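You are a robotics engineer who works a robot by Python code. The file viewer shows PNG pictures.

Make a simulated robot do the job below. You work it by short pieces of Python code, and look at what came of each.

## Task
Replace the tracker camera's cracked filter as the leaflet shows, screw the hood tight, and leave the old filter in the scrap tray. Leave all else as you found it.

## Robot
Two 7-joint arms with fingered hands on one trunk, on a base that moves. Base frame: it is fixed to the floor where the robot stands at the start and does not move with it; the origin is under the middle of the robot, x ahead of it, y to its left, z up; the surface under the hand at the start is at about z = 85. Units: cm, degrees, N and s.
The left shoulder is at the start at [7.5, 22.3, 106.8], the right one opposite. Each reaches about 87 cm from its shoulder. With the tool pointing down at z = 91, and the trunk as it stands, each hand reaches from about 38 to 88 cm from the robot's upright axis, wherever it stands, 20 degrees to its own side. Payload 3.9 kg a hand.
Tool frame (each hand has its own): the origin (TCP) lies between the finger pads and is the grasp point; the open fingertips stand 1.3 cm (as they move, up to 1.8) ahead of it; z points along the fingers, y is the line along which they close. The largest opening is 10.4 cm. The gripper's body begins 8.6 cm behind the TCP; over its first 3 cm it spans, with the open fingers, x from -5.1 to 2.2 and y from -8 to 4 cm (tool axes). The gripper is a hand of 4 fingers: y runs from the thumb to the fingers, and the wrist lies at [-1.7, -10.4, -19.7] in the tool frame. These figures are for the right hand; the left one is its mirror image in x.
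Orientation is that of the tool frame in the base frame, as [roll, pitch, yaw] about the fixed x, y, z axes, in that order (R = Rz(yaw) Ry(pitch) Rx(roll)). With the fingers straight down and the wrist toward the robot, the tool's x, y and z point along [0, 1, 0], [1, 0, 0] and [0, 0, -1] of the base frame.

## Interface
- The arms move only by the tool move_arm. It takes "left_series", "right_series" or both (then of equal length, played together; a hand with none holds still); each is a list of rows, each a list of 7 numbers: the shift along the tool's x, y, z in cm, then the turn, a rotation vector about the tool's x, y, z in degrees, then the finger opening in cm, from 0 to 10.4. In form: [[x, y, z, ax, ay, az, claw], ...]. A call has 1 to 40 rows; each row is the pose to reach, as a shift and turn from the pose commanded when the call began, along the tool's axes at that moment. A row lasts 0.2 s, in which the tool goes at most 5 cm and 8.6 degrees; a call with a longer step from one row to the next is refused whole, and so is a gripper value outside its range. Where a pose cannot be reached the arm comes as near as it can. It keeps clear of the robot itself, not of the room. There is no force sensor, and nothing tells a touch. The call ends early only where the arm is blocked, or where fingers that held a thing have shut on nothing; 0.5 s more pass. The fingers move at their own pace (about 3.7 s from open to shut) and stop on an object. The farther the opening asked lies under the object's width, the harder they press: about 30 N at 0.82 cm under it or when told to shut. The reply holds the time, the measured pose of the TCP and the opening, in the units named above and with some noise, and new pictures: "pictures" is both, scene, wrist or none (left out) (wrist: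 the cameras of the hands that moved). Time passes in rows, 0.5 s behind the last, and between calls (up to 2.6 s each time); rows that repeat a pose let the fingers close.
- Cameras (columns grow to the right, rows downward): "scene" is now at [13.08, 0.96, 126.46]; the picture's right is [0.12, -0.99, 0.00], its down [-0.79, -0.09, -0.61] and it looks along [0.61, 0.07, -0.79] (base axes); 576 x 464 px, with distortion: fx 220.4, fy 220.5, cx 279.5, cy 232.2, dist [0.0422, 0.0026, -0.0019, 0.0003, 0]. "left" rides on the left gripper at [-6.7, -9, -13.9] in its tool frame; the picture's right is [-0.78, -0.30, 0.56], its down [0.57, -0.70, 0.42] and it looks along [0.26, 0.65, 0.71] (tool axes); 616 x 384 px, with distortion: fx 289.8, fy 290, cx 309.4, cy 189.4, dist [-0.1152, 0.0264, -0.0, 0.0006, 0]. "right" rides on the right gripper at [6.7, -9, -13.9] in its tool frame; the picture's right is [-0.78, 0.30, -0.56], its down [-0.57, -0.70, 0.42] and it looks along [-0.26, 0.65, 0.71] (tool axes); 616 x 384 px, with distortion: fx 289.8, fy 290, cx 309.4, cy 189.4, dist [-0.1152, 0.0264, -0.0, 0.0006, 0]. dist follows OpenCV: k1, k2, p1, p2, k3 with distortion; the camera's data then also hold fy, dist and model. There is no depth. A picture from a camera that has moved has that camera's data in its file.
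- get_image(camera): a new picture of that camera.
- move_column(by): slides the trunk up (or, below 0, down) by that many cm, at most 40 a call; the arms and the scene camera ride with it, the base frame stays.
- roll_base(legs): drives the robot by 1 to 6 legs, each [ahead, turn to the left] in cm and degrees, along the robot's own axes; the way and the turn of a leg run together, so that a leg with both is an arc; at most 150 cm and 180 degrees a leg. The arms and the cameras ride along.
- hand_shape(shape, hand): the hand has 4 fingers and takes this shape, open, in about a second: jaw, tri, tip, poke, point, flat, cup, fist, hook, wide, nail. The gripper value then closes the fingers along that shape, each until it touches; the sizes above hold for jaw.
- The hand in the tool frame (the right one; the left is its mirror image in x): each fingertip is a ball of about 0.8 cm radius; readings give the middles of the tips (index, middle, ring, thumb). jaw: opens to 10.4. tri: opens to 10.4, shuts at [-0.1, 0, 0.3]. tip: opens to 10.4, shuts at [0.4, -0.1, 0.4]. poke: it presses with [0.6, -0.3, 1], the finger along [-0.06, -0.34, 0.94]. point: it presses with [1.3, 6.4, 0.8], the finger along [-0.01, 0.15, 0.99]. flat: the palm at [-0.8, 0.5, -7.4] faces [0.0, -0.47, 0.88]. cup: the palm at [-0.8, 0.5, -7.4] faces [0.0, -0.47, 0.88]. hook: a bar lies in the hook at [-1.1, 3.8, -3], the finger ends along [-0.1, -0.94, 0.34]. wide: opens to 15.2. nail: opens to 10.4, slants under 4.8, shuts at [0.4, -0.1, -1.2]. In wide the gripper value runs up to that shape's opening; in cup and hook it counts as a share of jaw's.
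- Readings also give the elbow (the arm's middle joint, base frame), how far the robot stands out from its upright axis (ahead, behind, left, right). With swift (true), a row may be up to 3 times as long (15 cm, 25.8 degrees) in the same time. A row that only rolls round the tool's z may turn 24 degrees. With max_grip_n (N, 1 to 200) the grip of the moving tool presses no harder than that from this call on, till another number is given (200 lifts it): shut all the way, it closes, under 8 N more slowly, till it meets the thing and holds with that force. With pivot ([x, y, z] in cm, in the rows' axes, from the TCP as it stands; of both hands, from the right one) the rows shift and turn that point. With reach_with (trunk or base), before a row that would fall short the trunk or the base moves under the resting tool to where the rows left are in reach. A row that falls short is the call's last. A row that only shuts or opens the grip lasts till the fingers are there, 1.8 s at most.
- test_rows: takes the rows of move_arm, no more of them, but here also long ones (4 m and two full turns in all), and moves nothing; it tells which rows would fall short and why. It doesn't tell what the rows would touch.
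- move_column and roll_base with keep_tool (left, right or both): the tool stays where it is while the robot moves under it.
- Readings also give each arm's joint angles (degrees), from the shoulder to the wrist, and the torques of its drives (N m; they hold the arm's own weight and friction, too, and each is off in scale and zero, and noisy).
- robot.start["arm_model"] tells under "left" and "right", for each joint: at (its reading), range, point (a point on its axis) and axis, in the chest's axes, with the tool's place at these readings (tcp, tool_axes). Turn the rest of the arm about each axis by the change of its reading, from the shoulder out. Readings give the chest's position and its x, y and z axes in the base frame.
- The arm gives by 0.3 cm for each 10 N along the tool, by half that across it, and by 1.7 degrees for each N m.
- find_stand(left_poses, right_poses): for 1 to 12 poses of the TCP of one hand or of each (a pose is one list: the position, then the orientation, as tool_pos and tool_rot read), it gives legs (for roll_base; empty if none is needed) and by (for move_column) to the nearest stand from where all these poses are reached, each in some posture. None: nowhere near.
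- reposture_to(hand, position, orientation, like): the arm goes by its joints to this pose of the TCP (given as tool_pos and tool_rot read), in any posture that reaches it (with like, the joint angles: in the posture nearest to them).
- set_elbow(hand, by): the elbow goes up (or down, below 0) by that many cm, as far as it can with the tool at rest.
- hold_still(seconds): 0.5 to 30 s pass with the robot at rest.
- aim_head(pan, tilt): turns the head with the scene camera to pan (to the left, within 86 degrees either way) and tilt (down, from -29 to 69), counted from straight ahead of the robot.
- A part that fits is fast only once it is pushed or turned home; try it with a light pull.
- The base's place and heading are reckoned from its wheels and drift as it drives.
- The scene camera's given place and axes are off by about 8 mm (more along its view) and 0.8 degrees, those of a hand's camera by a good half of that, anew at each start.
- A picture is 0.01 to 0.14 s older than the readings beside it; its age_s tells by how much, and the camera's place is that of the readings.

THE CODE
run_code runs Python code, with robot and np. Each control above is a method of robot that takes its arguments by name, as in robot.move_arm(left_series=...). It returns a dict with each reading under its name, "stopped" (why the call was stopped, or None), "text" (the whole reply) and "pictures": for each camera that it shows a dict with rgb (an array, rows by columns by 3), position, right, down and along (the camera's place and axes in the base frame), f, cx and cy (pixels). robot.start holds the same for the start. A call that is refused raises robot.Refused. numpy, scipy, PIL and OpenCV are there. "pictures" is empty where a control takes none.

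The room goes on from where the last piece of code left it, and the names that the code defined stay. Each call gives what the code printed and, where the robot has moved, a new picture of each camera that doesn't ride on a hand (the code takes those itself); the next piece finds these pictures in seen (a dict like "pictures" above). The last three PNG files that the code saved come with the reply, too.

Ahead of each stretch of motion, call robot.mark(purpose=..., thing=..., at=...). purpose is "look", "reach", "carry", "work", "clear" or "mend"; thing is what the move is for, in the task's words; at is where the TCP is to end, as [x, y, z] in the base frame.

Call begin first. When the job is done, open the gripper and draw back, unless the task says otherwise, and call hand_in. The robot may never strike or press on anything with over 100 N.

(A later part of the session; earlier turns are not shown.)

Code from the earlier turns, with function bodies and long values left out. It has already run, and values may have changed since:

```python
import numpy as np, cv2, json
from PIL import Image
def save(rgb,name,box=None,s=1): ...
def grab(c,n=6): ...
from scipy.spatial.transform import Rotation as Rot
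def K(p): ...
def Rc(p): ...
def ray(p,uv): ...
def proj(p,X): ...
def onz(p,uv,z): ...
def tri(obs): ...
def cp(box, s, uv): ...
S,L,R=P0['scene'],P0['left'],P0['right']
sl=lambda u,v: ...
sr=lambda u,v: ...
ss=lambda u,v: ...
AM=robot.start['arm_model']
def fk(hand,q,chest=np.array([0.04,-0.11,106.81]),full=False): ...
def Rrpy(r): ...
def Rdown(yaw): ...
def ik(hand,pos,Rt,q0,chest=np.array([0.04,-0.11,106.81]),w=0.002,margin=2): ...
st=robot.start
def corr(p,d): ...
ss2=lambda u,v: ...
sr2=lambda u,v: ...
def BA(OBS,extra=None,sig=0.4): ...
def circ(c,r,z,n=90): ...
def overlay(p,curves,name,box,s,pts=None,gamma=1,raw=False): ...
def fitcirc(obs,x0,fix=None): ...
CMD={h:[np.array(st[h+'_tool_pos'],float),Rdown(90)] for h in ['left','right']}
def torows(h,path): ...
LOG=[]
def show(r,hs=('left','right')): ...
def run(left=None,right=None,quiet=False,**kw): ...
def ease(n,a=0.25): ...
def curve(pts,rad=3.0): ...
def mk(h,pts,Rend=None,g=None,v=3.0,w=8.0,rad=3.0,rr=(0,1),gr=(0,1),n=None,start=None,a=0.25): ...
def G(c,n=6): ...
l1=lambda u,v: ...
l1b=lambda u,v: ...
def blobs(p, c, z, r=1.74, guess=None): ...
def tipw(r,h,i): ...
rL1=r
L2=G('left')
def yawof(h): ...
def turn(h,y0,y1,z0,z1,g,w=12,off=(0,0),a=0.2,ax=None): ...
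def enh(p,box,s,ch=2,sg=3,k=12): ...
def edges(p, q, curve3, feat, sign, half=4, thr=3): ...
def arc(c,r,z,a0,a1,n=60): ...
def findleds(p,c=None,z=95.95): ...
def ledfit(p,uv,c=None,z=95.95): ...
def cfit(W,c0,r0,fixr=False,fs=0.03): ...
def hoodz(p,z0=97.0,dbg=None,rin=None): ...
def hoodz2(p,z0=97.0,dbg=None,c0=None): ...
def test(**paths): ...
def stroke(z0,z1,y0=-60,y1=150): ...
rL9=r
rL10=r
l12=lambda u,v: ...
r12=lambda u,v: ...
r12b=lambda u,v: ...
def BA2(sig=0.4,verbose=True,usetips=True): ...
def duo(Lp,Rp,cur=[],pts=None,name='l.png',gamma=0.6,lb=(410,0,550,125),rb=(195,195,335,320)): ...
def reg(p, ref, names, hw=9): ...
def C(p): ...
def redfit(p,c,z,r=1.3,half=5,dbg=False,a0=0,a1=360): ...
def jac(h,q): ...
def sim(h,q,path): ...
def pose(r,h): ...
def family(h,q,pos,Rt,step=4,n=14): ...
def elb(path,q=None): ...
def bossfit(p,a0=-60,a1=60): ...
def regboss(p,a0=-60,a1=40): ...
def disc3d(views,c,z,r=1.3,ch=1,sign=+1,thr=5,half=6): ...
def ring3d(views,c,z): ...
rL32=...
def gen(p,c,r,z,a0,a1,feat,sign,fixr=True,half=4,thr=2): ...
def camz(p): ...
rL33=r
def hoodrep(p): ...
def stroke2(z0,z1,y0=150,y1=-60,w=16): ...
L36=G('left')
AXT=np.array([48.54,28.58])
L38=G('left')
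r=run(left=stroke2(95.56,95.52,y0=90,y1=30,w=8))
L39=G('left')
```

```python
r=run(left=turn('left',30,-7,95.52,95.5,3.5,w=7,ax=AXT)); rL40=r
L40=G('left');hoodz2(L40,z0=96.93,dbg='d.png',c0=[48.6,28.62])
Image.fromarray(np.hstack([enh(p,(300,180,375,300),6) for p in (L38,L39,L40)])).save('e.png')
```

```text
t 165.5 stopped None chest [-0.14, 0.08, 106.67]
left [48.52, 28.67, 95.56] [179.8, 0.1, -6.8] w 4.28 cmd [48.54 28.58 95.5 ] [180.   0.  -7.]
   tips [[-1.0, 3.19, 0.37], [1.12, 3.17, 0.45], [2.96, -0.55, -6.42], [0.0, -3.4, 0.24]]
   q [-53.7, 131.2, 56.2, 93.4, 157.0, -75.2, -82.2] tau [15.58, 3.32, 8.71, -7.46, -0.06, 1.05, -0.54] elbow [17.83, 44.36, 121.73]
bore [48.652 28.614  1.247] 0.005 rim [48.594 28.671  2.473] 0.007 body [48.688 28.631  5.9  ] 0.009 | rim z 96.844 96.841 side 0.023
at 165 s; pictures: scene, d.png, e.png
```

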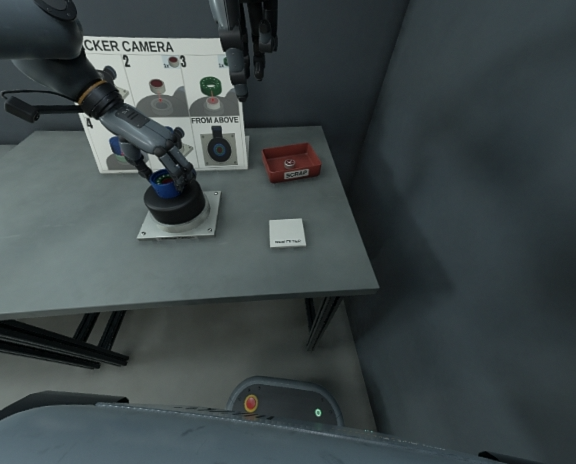

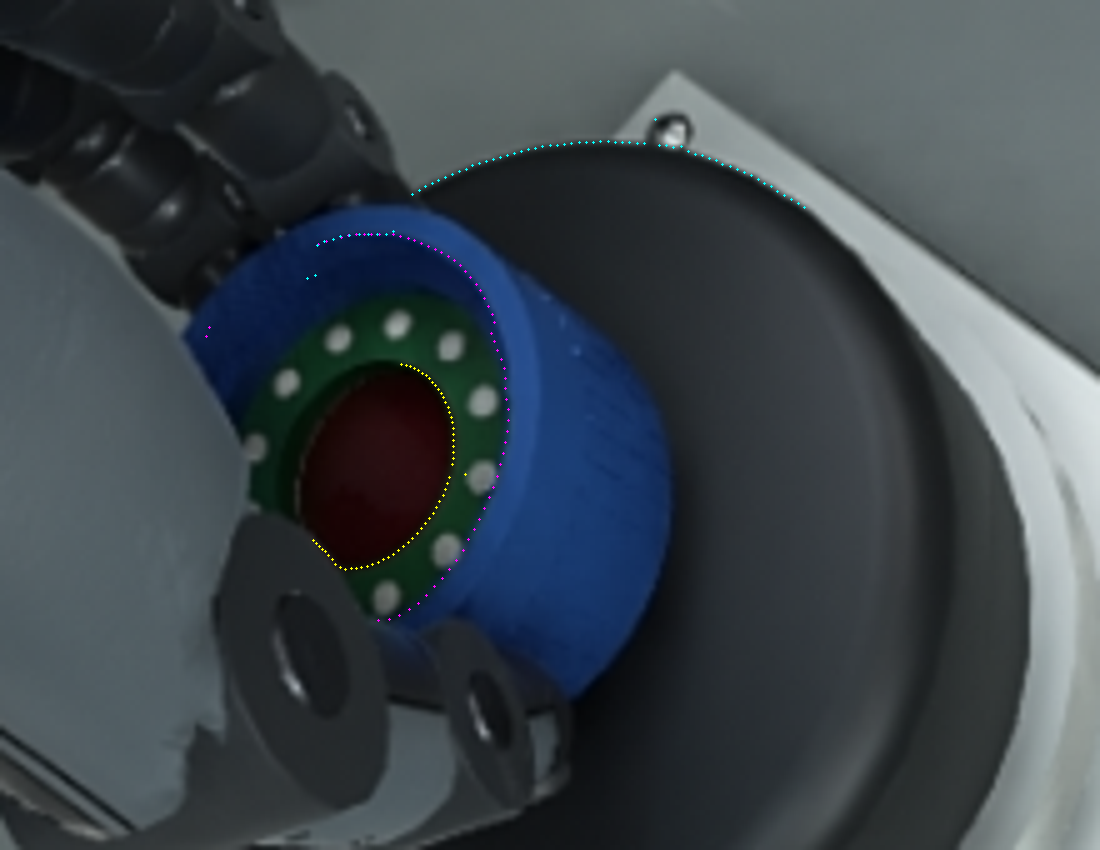

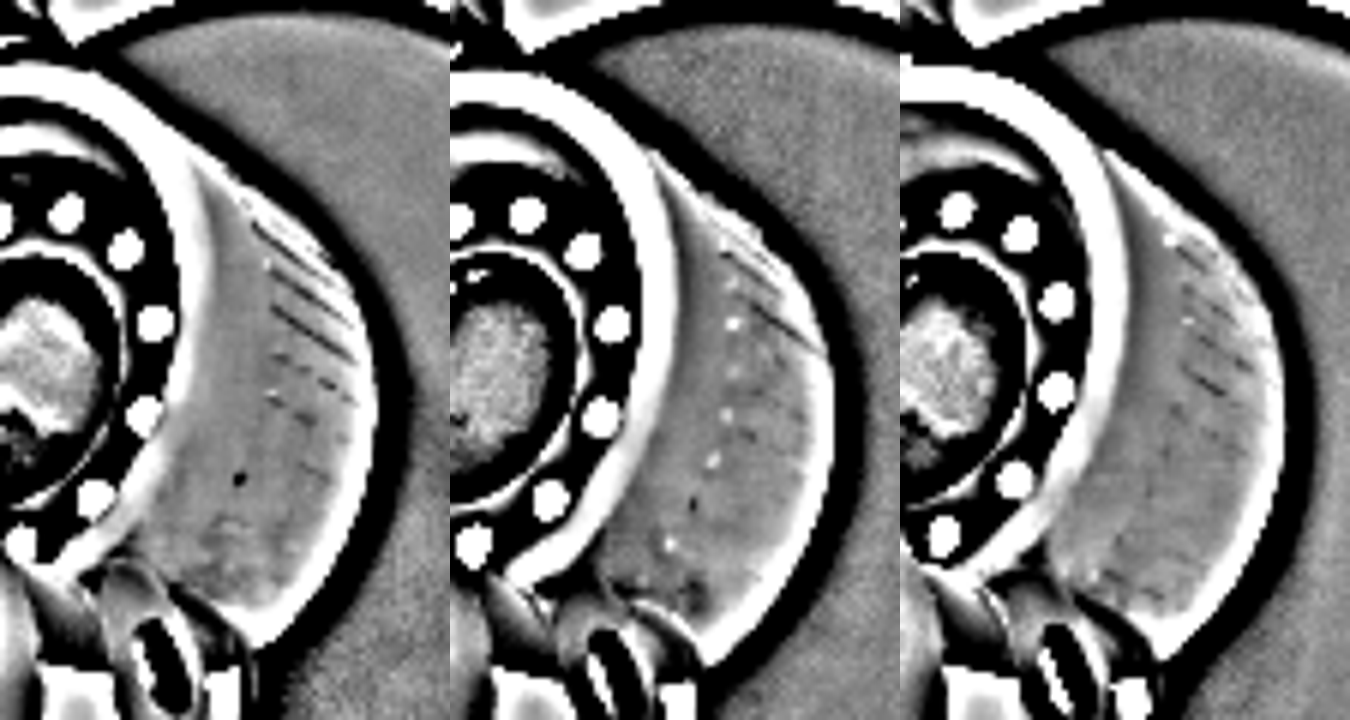

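```python
def angs(p,uvs,z):
    W=onz(C(p),np.array([cp((300,180),6,u) for u in uvs]),z); return W
dots=[(273,246),(283,284),(283,323),(284,371),(277,414),(263,461),(243,503),(219,543)]
for z in (95.3,95.5,95.7,95.9):
    W=angs(L39,dots,z)[:,:2]-[48.55,28.55]; a=np.degrees(np.unwrap(np.arctan2(W[:,1],W[:,0])))
    print(z,np.hypot(*W.T).round(2),np.diff(a).round(1),(a[-1]-a[0])/7)
# wrench estimate: gravity model from free-air readings of both arms
def geom(h,r_):
    q=r_[h+'_joint angles'];m=AM[h];Rr_=np.eye(3);t=np.zeros(3);P=[];Ax=[];Rs=[]
    for i in range(7):
        a=np.array(m['axis'][i]);a/=np.linalg.norm(a);p_=np.array(m['point'][i])
        P.append(Rr_@p_+t);Ax.append(Rr_@a)
        Ri=Rot.from_rotvec(a*np.radians(q[i]-m['at'][i])).as_matrix();t=t+Rr_@(p_-Ri@p_);Rr_=Rr_@Ri;Rs.append(Rr_)
    return np.array(P)/100,np.array(Ax),(Rr_@np.array(m['tcp'])+t)/100,Rr_@np.array(m['tool_axes']).T
def regr(r_):
    P,Ax,tcp,Rt=geom('left',r_);cols=[];g=np.array([0,0,9.81])
    for k,pt in [(1,P[2]),(2,P[3]),(3,P[4]),(4,P[5]),(5,P[6])]: cols.append([Ax[j]@np.cross(pt-P[j],g) if j<=k else 0 for j in range(7)])
    for k in (0,1): cols.append([Ax[j]@np.cross(Rt[:,k]*0.1,g) for j in range(7)])
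    return np.c_[np.array(cols).T,np.diag([.5,.5,.4,.4,.1,.1,.05])]
sg=np.array([.5,.5,.4,.4,.12,.1,.05])
free=[st,rL1,rL9,rL10,rL32,rL33]+[x for x in LOG if 60<x['t']<112][::6]
Aa=np.vstack([regr(x)/sg[:,None] for x in free]+[np.c_[np.zeros((7,7)),np.eye(7)],np.c_[np.eye(7)*0.3,np.zeros((7,7))]]);bb=np.r_[np.concatenate([np.array(x['left_joint torques'])/sg for x in free]),np.zeros(14)]
th=np.linalg.lstsq(Aa,bb,rcond=None)[0];print(th.round(2),np.std(Aa@th-bb))
def wrench(r_):
    P,Ax,tcp,Rt=geom('left',r_);Jt=np.c_[np.cross(Ax,tcp-P),Ax];d=np.array(r_['left_joint torques'])-regr(r_)@th
    M=np.vstack([Jt/sg[:,None],np.diag([.1,.1,.1,4,4,.3])]);w=np.linalg.lstsq(M,np.r_[d/sg,np.zeros(6)],rcond=None)[0]
    return w.round(2),np.sqrt(np.linalg.inv(M.T@M)[5,5]).round(2)
for x in [y for y in LOG if y['t']<58 or y['t']>115]: print(x['t'],x['left_tool_rot'][2],*wrench(x))
```

```text
95.3 [2.88 2.85 2.77 2.77 2.75 2.73 2.71 2.71] [-8.5 -7.9 -9.8 -8.5 -9.4 -8.9 -8.9] -8.841664712041592
95.5 [2.94 2.92 2.87 2.88 2.87 2.86 2.83 2.83] [-8.2 -7.6 -9.3 -8.1 -8.9 -8.4 -8.4] -8.404160874793266
95.7 [3.   3.01 2.96 2.98 2.98 2.98 2.96 2.95] [-7.9 -7.3 -8.9 -7.7 -8.4 -7.9 -8. ] -7.988653563709696
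95.9 [3.08 3.09 3.06 3.09 3.1  3.1  3.08 3.07] [-7.5 -7.  -8.4 -7.3 -8.  -7.5 -7.5] -7.594487722024662
[ 4.49  0.28  0.87  1.57  0.58 -0.15  0.69  4.29  0.15 -0.11 -2.71 -0.31
 -0.79 -6.53] 1.4644664330381418
0.9 90.0 [-1.3  -0.27 -0.44 -0.06 -0.14  0.01] 0.11
5.0 -29.9 [-0.03 -1.24  1.72  0.16  0.06 -0.14] 0.13
7.6 -29.7 [ 0.72 -0.21  0.32  0.27 -0.14 -0.1 ] 0.13
9.3 -6.4 [ 1.26  0.    2.18  0.14  0.23 -0.25] 0.14
12.5 149.9 [ 5.01  2.31  3.91  0.33 -0.02 -0.01] 0.14
21.1 150.1 [2.37 4.18 5.75 0.23 0.25 0.09] 0.14
29.6 150.2 [2.09 2.88 4.51 0.29 0.2  0.16] 0.14
38.2 149.9 [5.84 3.03 5.67 0.37 0.01 0.04] 0.14
46.7 149.8 [5.14 4.61 7.33 0.35 0.11 0.03] 0.13
55.5 150.2 [ 0.3  -1.52  1.64  0.17  0.17  0.14] 0.14
57.1 150.1 [ 1.18 -1.08  1.09  0.14  0.27  0.04] 0.13
115.7 149.8 [ 1.07 -0.96  0.71  0.12  0.14  0.03] 0.13
117.0 149.9 [ 2.53 -0.22 -0.82  0.1   0.11  0.01] 0.13
122.3 -59.5 [ 0.36 -3.9  -2.6   0.09  0.15 -0.12] 0.09
130.9 -59.5 [ 1.08 -5.38  2.61  0.02 -0.01 -0.  ] 0.09
139.6 -59.7 [ 0.01 -6.38  1.17  0.21 -0.05 -0.06] 0.09
148.2 -59.7 [ 6.03 -2.16  4.42  0.28  0.19 -0.13] 0.1
157.3 -59.8 [-0.28 -4.64  1.39  0.18  0.1  -0.05] 0.09
163.7 30.3 [ 5.88  1.75  0.94 -0.17  0.17 -0.29] 0.15
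165.5 -6.8 [ 6.5  -1.25  1.84 -0.14  0.22 -0.26] 0.13
at 165 s; pictures: none, as the robot has not moved
```

```python
r=run(left=turn('left',-7,-60,95.5,95.47,3.5,w=8,ax=AXT)); rL41=r
print(*wrench(r))
L41=G('left');hoodz2(L41,z0=96.9,dbg='d.png',c0=[48.68,28.68])
Image.fromarray(np.hstack([enh(p,(300,180,375,300),6) for p in (L39,L40,L41)])).save('e.png')
```

```text
t 167.5 stopped None chest [-0.06, -0.01, 106.68]
left [48.55, 28.65, 95.52] [-179.8, -0.1, -59.6] w 4.28 cmd [48.54 28.58 95.47] [180.   0. -60.]
   tips [[-1.0, 3.19, 0.37], [1.2, 3.19, 0.33], [2.96, -0.55, -6.42], [0.06, -3.27, 0.27]]
   q [-65.6, 147.1, 67.6, 78.6, 151.6, -103.9, -123.4] tau [17.93, 0.85, 7.91, -5.63, 0.11, 0.04, -0.47] elbow [24.19, 39.16, 121.27]
[ 3.49 -4.26  1.81  0.09  0.17 -0.18] 0.09
bore [48.735 28.689  1.26 ] 0.006 rim [48.683 28.734  2.495] 0.007 body [48.694 28.674  5.9  ] 0.012 | rim z 96.877 96.845 side 0.065
at 168 s; pictures: scene, d.png, e.png
```

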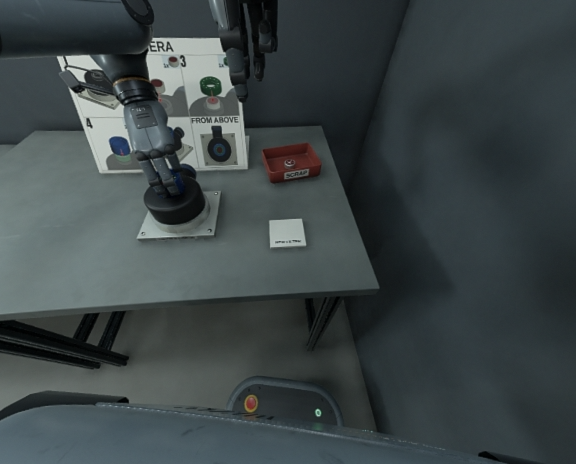

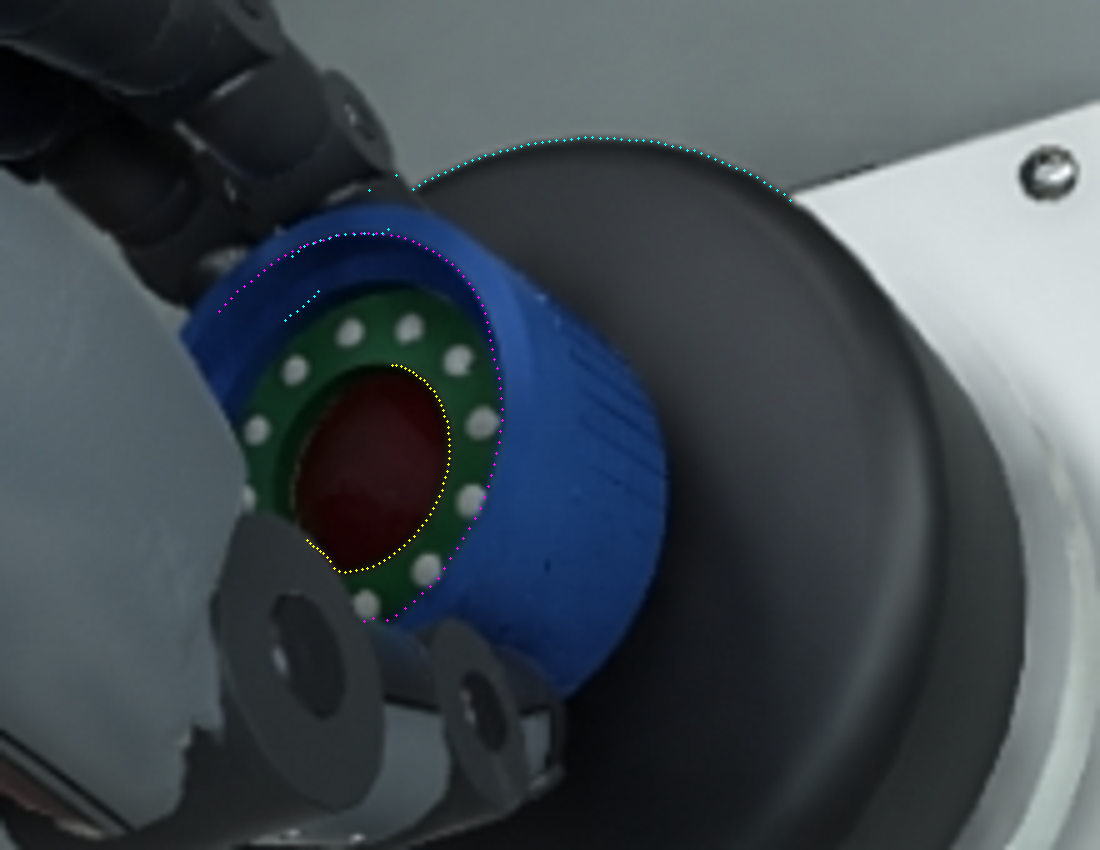

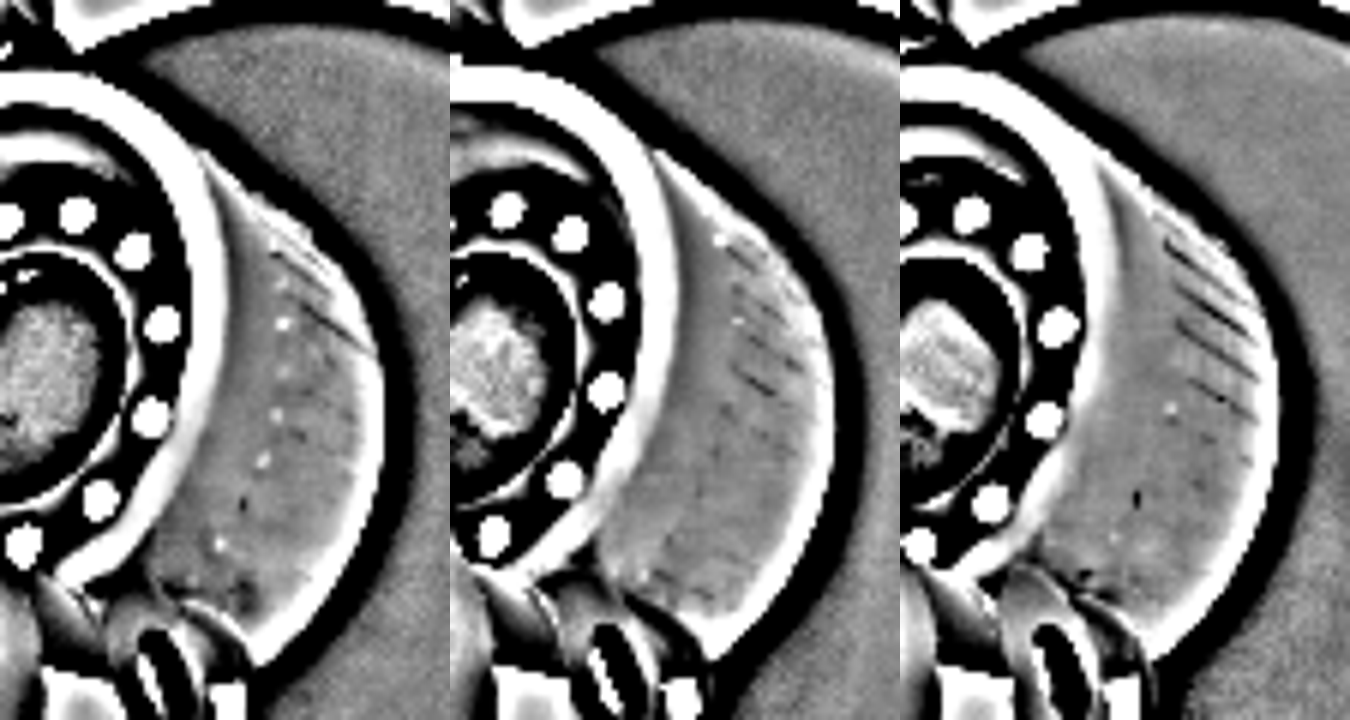

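```python
r=run(left=stroke2(95.52,95.48,y0=45,y1=-10,w=7)); rL42=r
print(*wrench(r))
L42=G('left');hoodz2(L42,z0=96.9,dbg='d.png',c0=[48.62,28.62])
Image.fromarray(np.hstack([enh(p,(300,180,375,300),6) for p in (L40,L41,L42)])).save('e.png')
```

```text
t 173.6 stopped None chest [-0.02, -0.08, 106.72]
left [48.73, 28.57, 95.55] [179.9, -0.2, -8.9] w 4.31 cmd [48.54 28.58 95.48] [180.   0. -10.]
   tips [[-1.0, 3.19, 0.37], [1.11, 3.02, 0.39], [3.02, -0.39, -6.38], [-0.43, -3.37, 0.33]]
   q [-54.2, 132.1, 56.3, 92.3, 157.4, -76.2, -84.6] tau [14.56, 1.97, 7.25, -5.46, -1.07, -0.33, -0.67] elbow [18.01, 44.07, 121.83]
[ 1.32  2.08  0.41  0.27  0.01 -0.51] 0.13
bore [48.643 28.546  1.267] 0.005 rim [48.596 28.591  2.51 ] 0.006 body [48.626 28.532  5.9  ] 0.01 | rim z 96.831 96.825 side 0.022
at 174 s; pictures: scene, d.png, e.png
```

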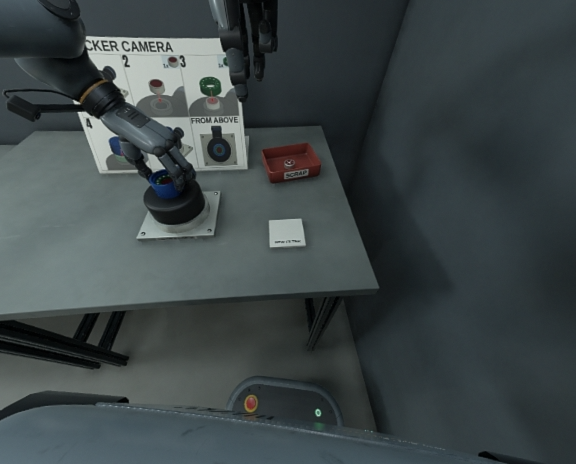

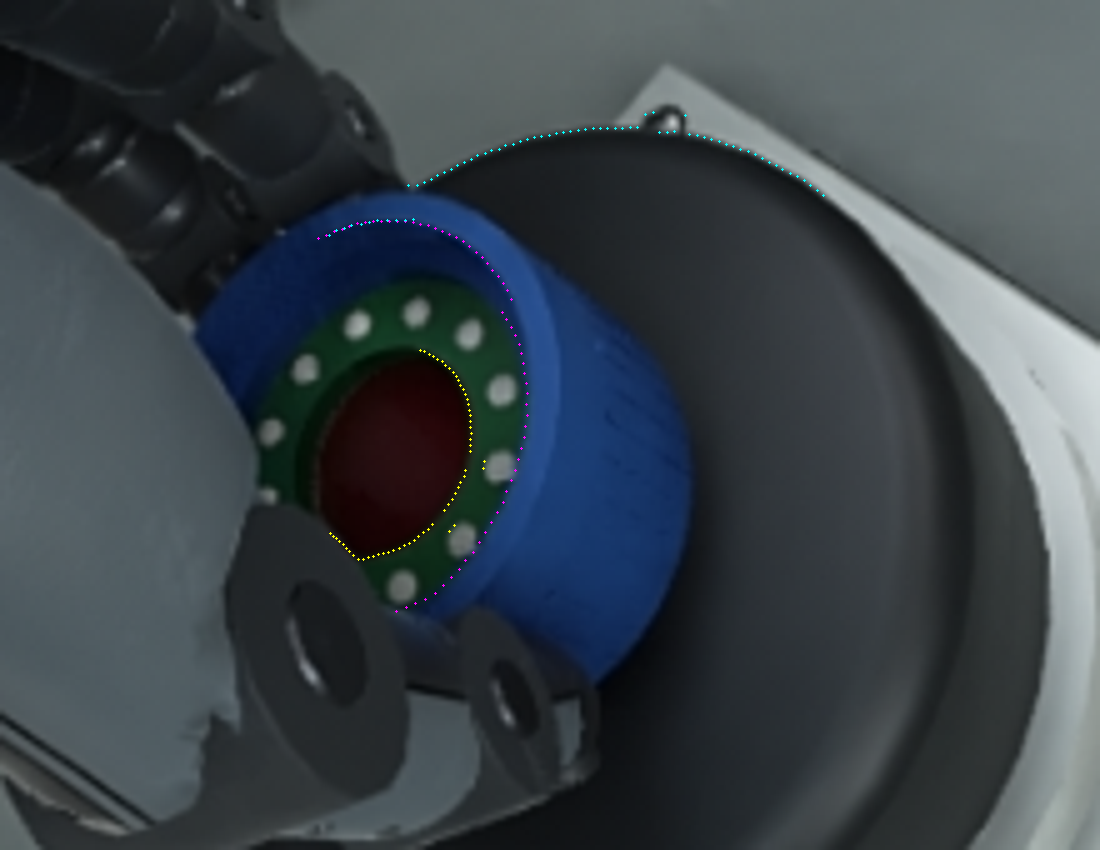

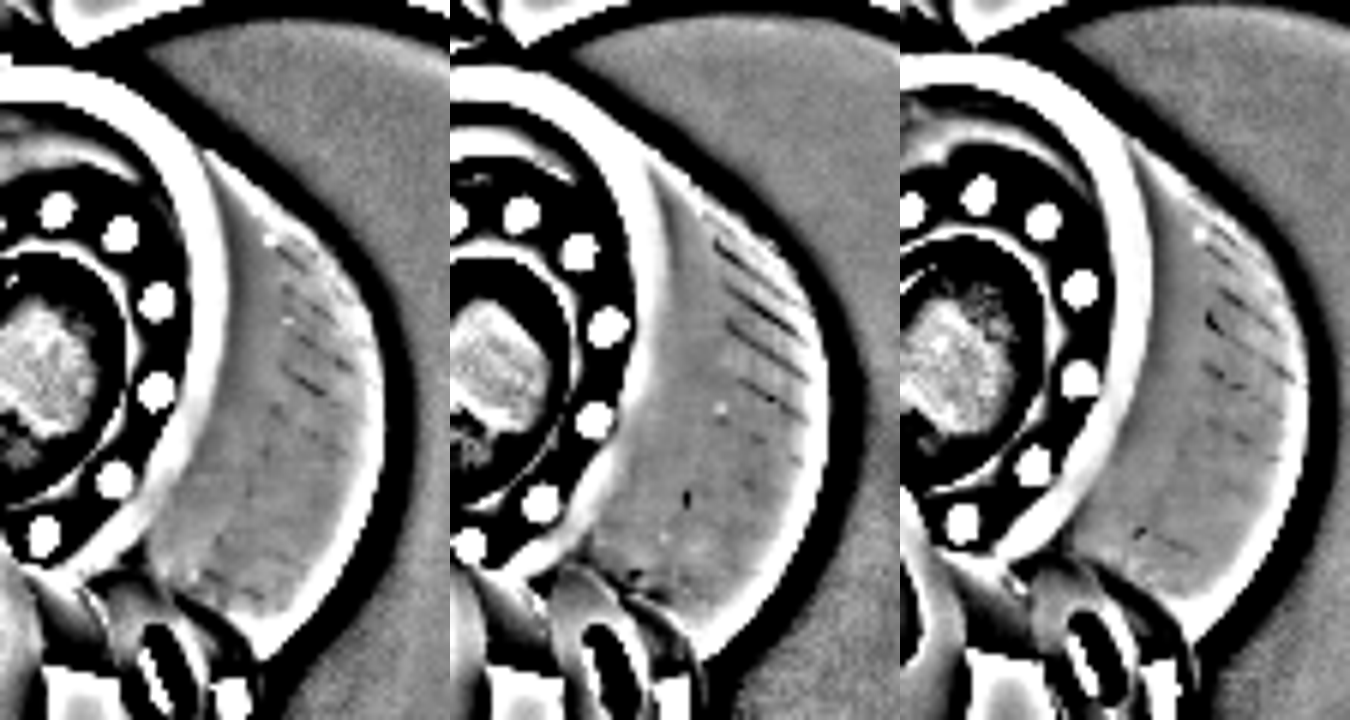

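```python
r=run(left=turn('left',-10,-31,95.48,95.48,3.5,w=5,ax=AXT)); rL43=r
print(*wrench(r))
L43=G('left');hoodz2(L43,z0=96.9,dbg='d.png',c0=[48.65,28.62])
Image.fromarray(np.hstack([enh(p,(300,180,375,300),6) for p in (L2,L42,L43)])).save('e.png')
```

```text
t 175.3 stopped None chest [0.03, -0.05, 106.72]
left [48.86, 28.4, 95.53] [179.7, -0.3, -29.9] w 4.22 cmd [48.54 28.58 95.48] [180.   0. -31.]
   tips [[-1.0, 3.19, 0.37], [1.08, 2.92, 0.4], [3.02, -0.39, -6.38], [0.15, -3.23, 0.38]]
   q [-59.7, 140.2, 60.1, 83.3, 159.2, -89.0, -102.4] tau [15.4, 1.2, 6.96, -5.27, -0.98, -1.26, -0.69] elbow [21.47, 41.7, 121.87]
[ 0.17  1.71  1.28  0.35  0.18 -0.86] 0.11
bore [48.685 28.648  1.263] 0.005 rim [48.634 28.708  2.5  ] 0.006 body [48.672 28.588  5.9  ] 0.013 | rim z 96.831 96.766 side 0.047
at 175 s; pictures: scene, d.png, e.png
```

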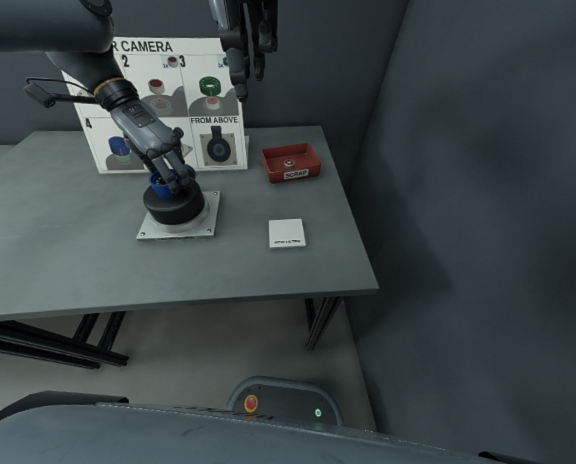

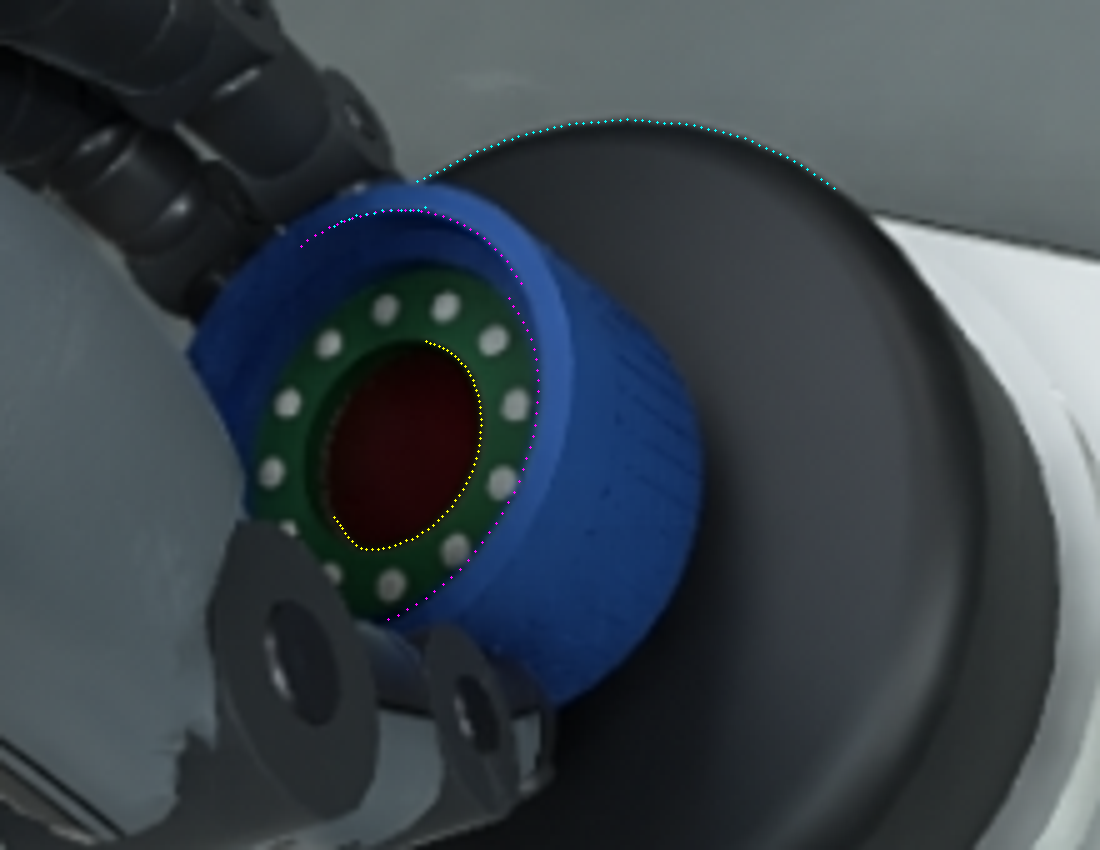

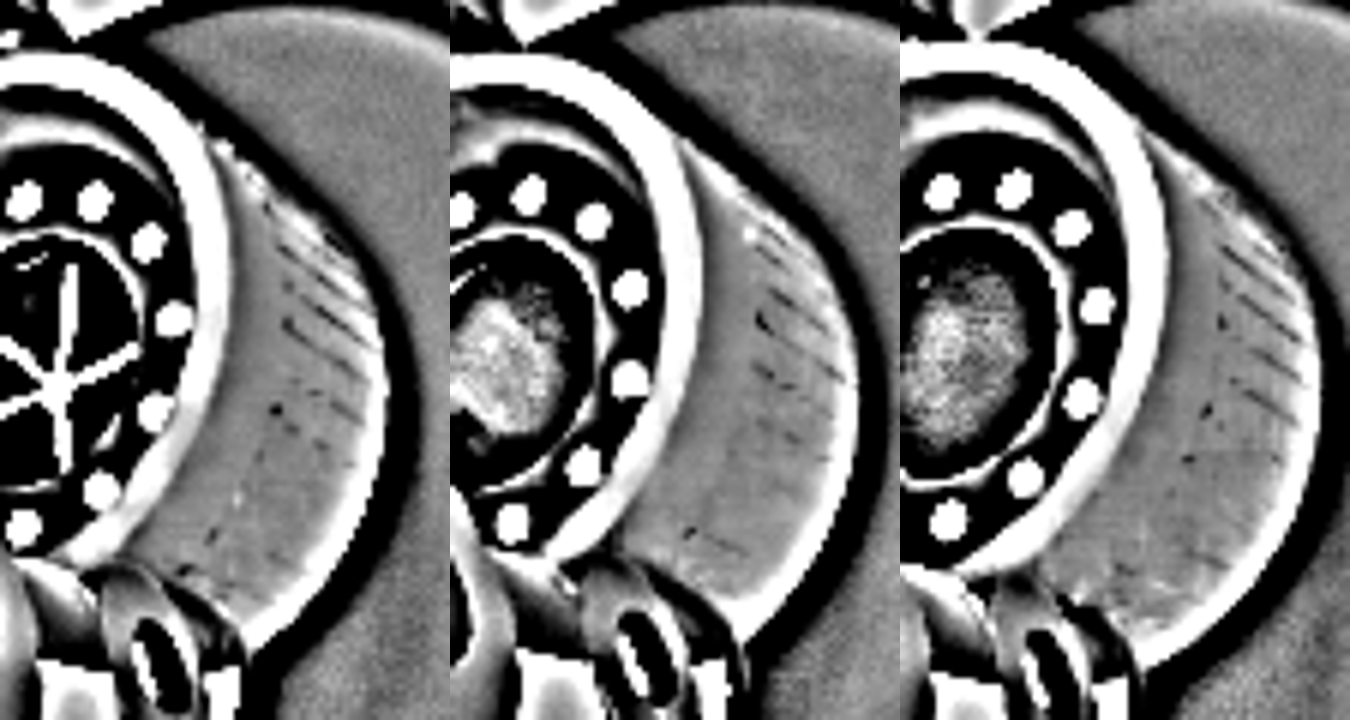

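```python
p=[(CMD['left'][0],CMD['left'][1],7.6)]
p+=mk('left',[[48.54,28.58,103.5],[44,43,110]],50,9.5,rr=(0.2,1),gr=(0.1,0.8),v=3.0,rad=4,start=p[-1],a=0.2)
if test(left=p):
    robot.mark(purpose='clear',thing='hood',at=[44,43,110])
    r=run(left=p); rL44=r
    L44=G('left');R44=G('right');S44=G('scene')
    Image.fromarray(np.vstack([overlay(x,[],None,(120,135,335,255),5,gamma=0.8) for x in (S,S44)])).save('s.png')
    save(L44['rgb'],'l.png',None,2);save(R44['rgb'],'r.png',None,2)
```

```text
every row is in reach
left fingertips at the last pose, as now bent (base frame): [[45.9, 40.2, 109.5], [47.0, 42.0, 109.5], [45.6, 45.6, 116.3], [41.6, 45.2, 109.6]]
t 180.2 stopped None chest [0.15, 0.09, 106.83]
left [44.25, 42.98, 109.96] [179.6, 0.1, 49.9] w 9.31 cmd [ 44.  43. 110.] [180.   0.  50.]
   tips [[-1.21, 5.51, 0.43], [1.05, 5.49, 0.45], [3.03, -0.73, -5.45], [0.05, -5.54, 0.36]]
   q [-34.0, 98.0, 65.6, 102.8, 123.5, -84.4, -21.6] tau [8.83, 8.33, 8.39, -3.06, -0.59, 0.53, -0.28] elbow [5.92, 50.5, 113.59]
at 180 s; pictures: scene, s.png, l.png, r.png
```

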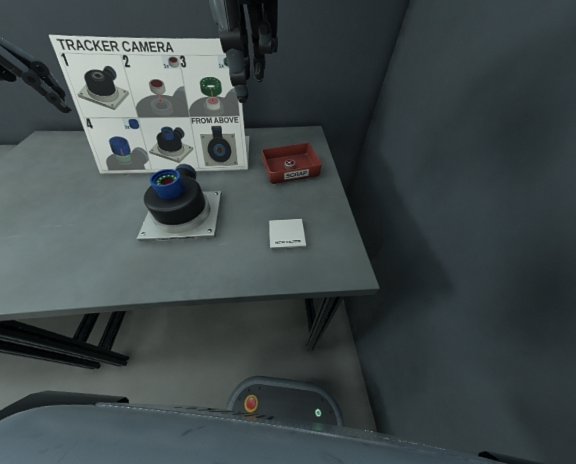

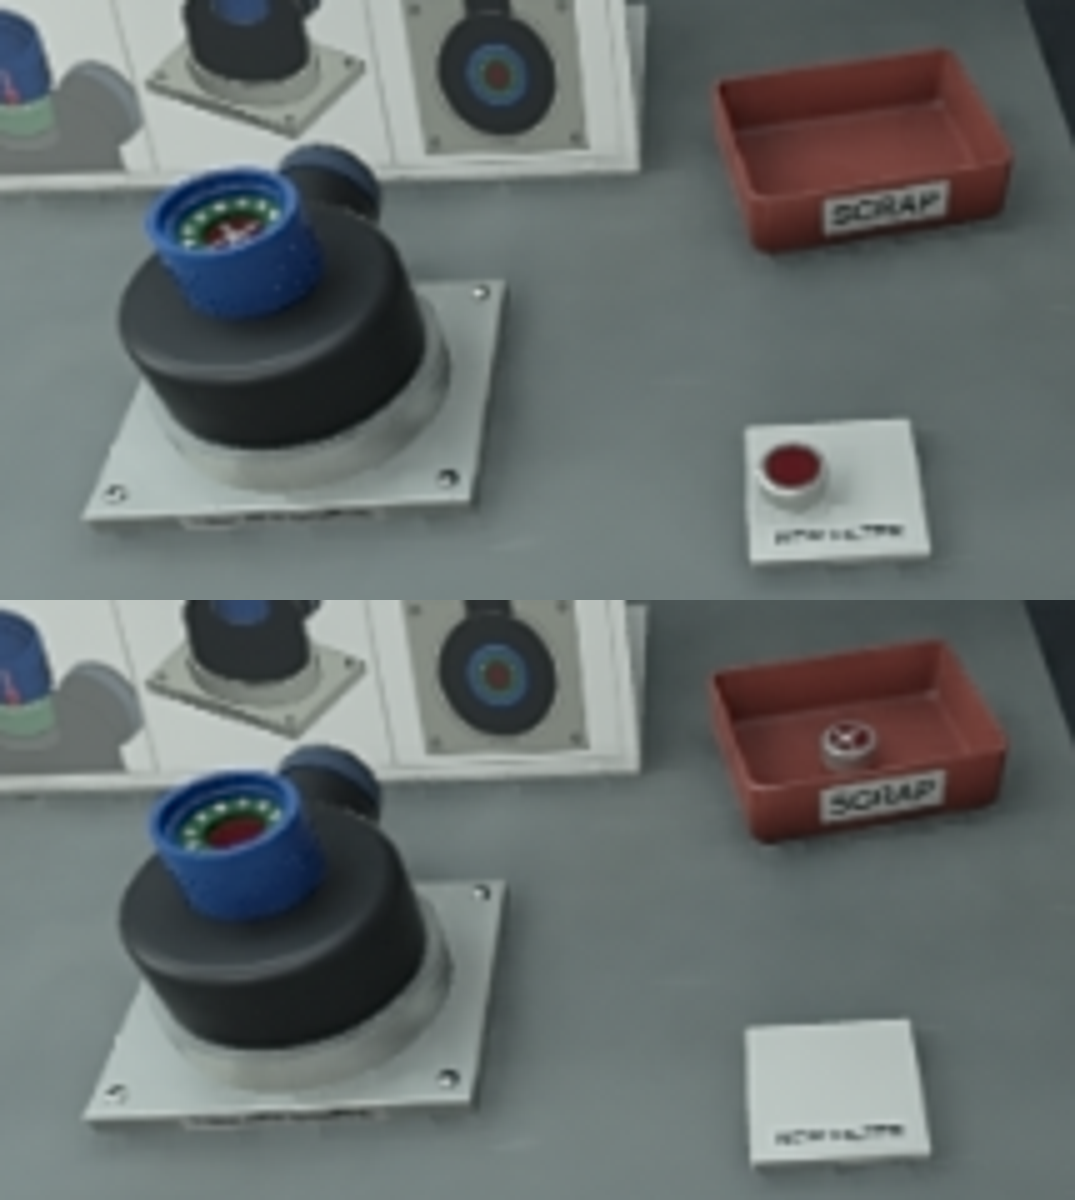

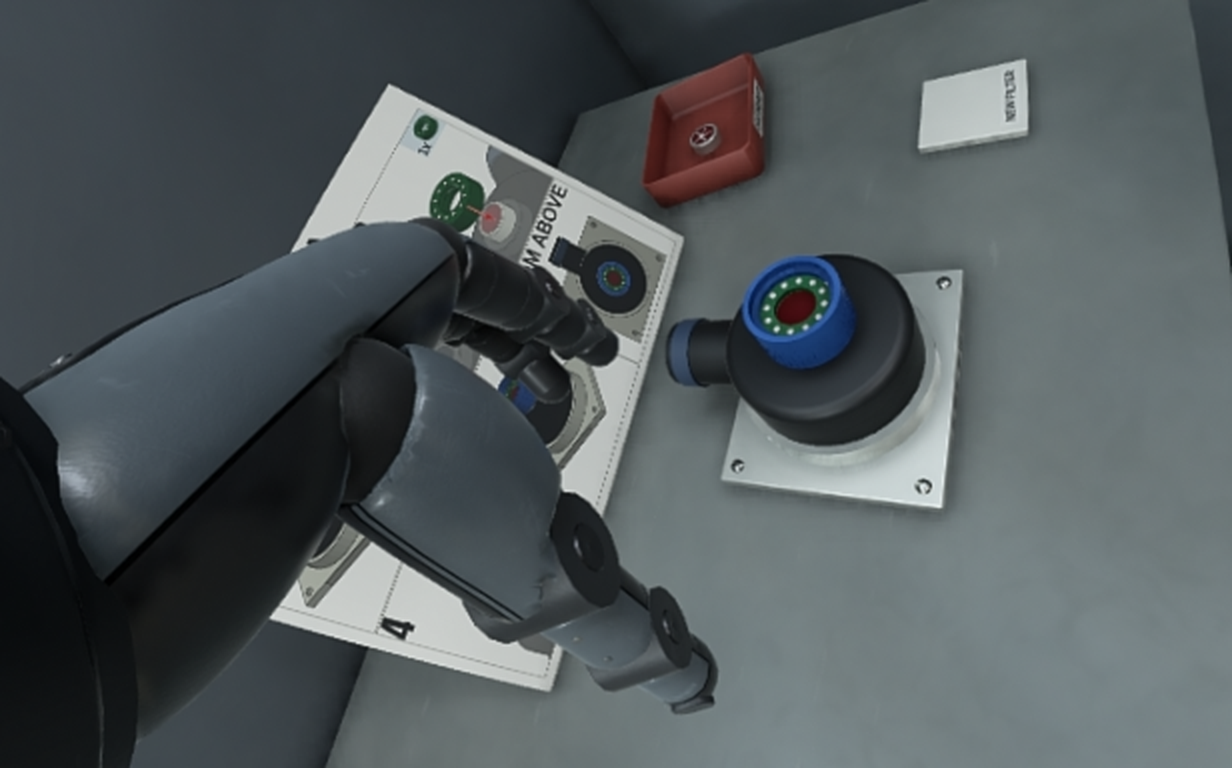

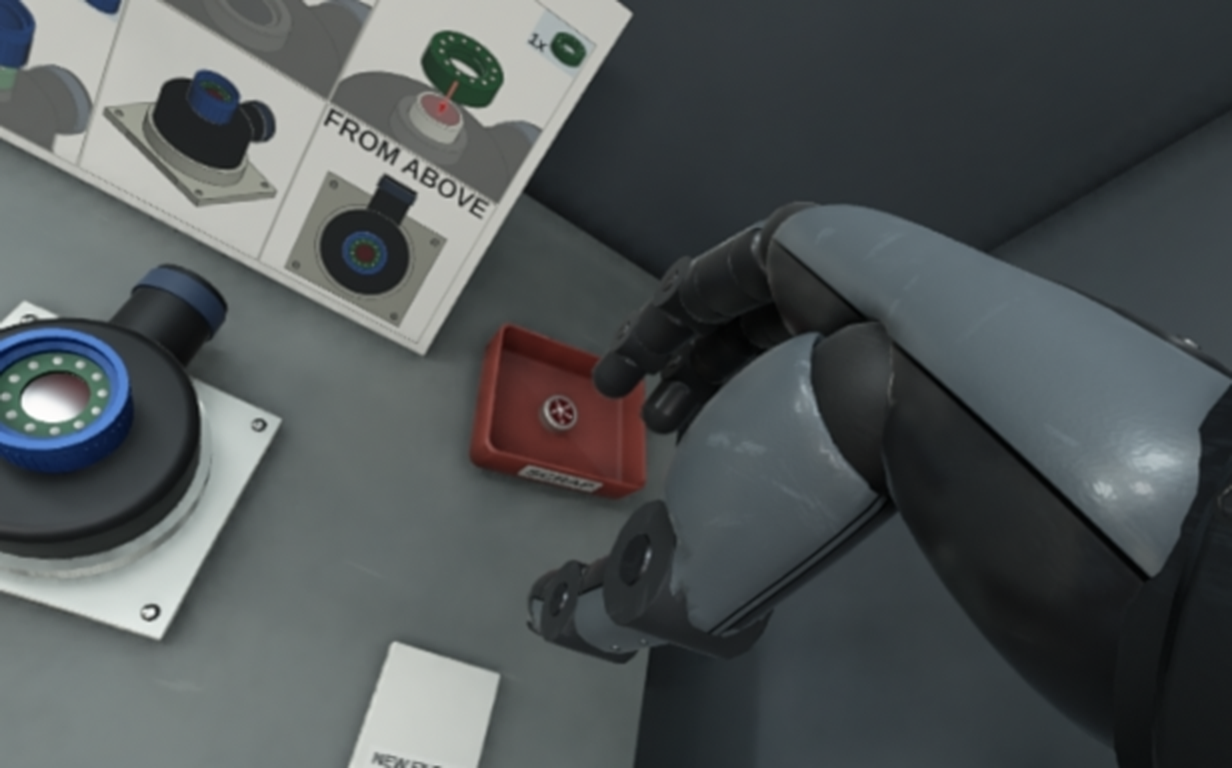

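Request:
hand_in()

```text
Handed in.
```

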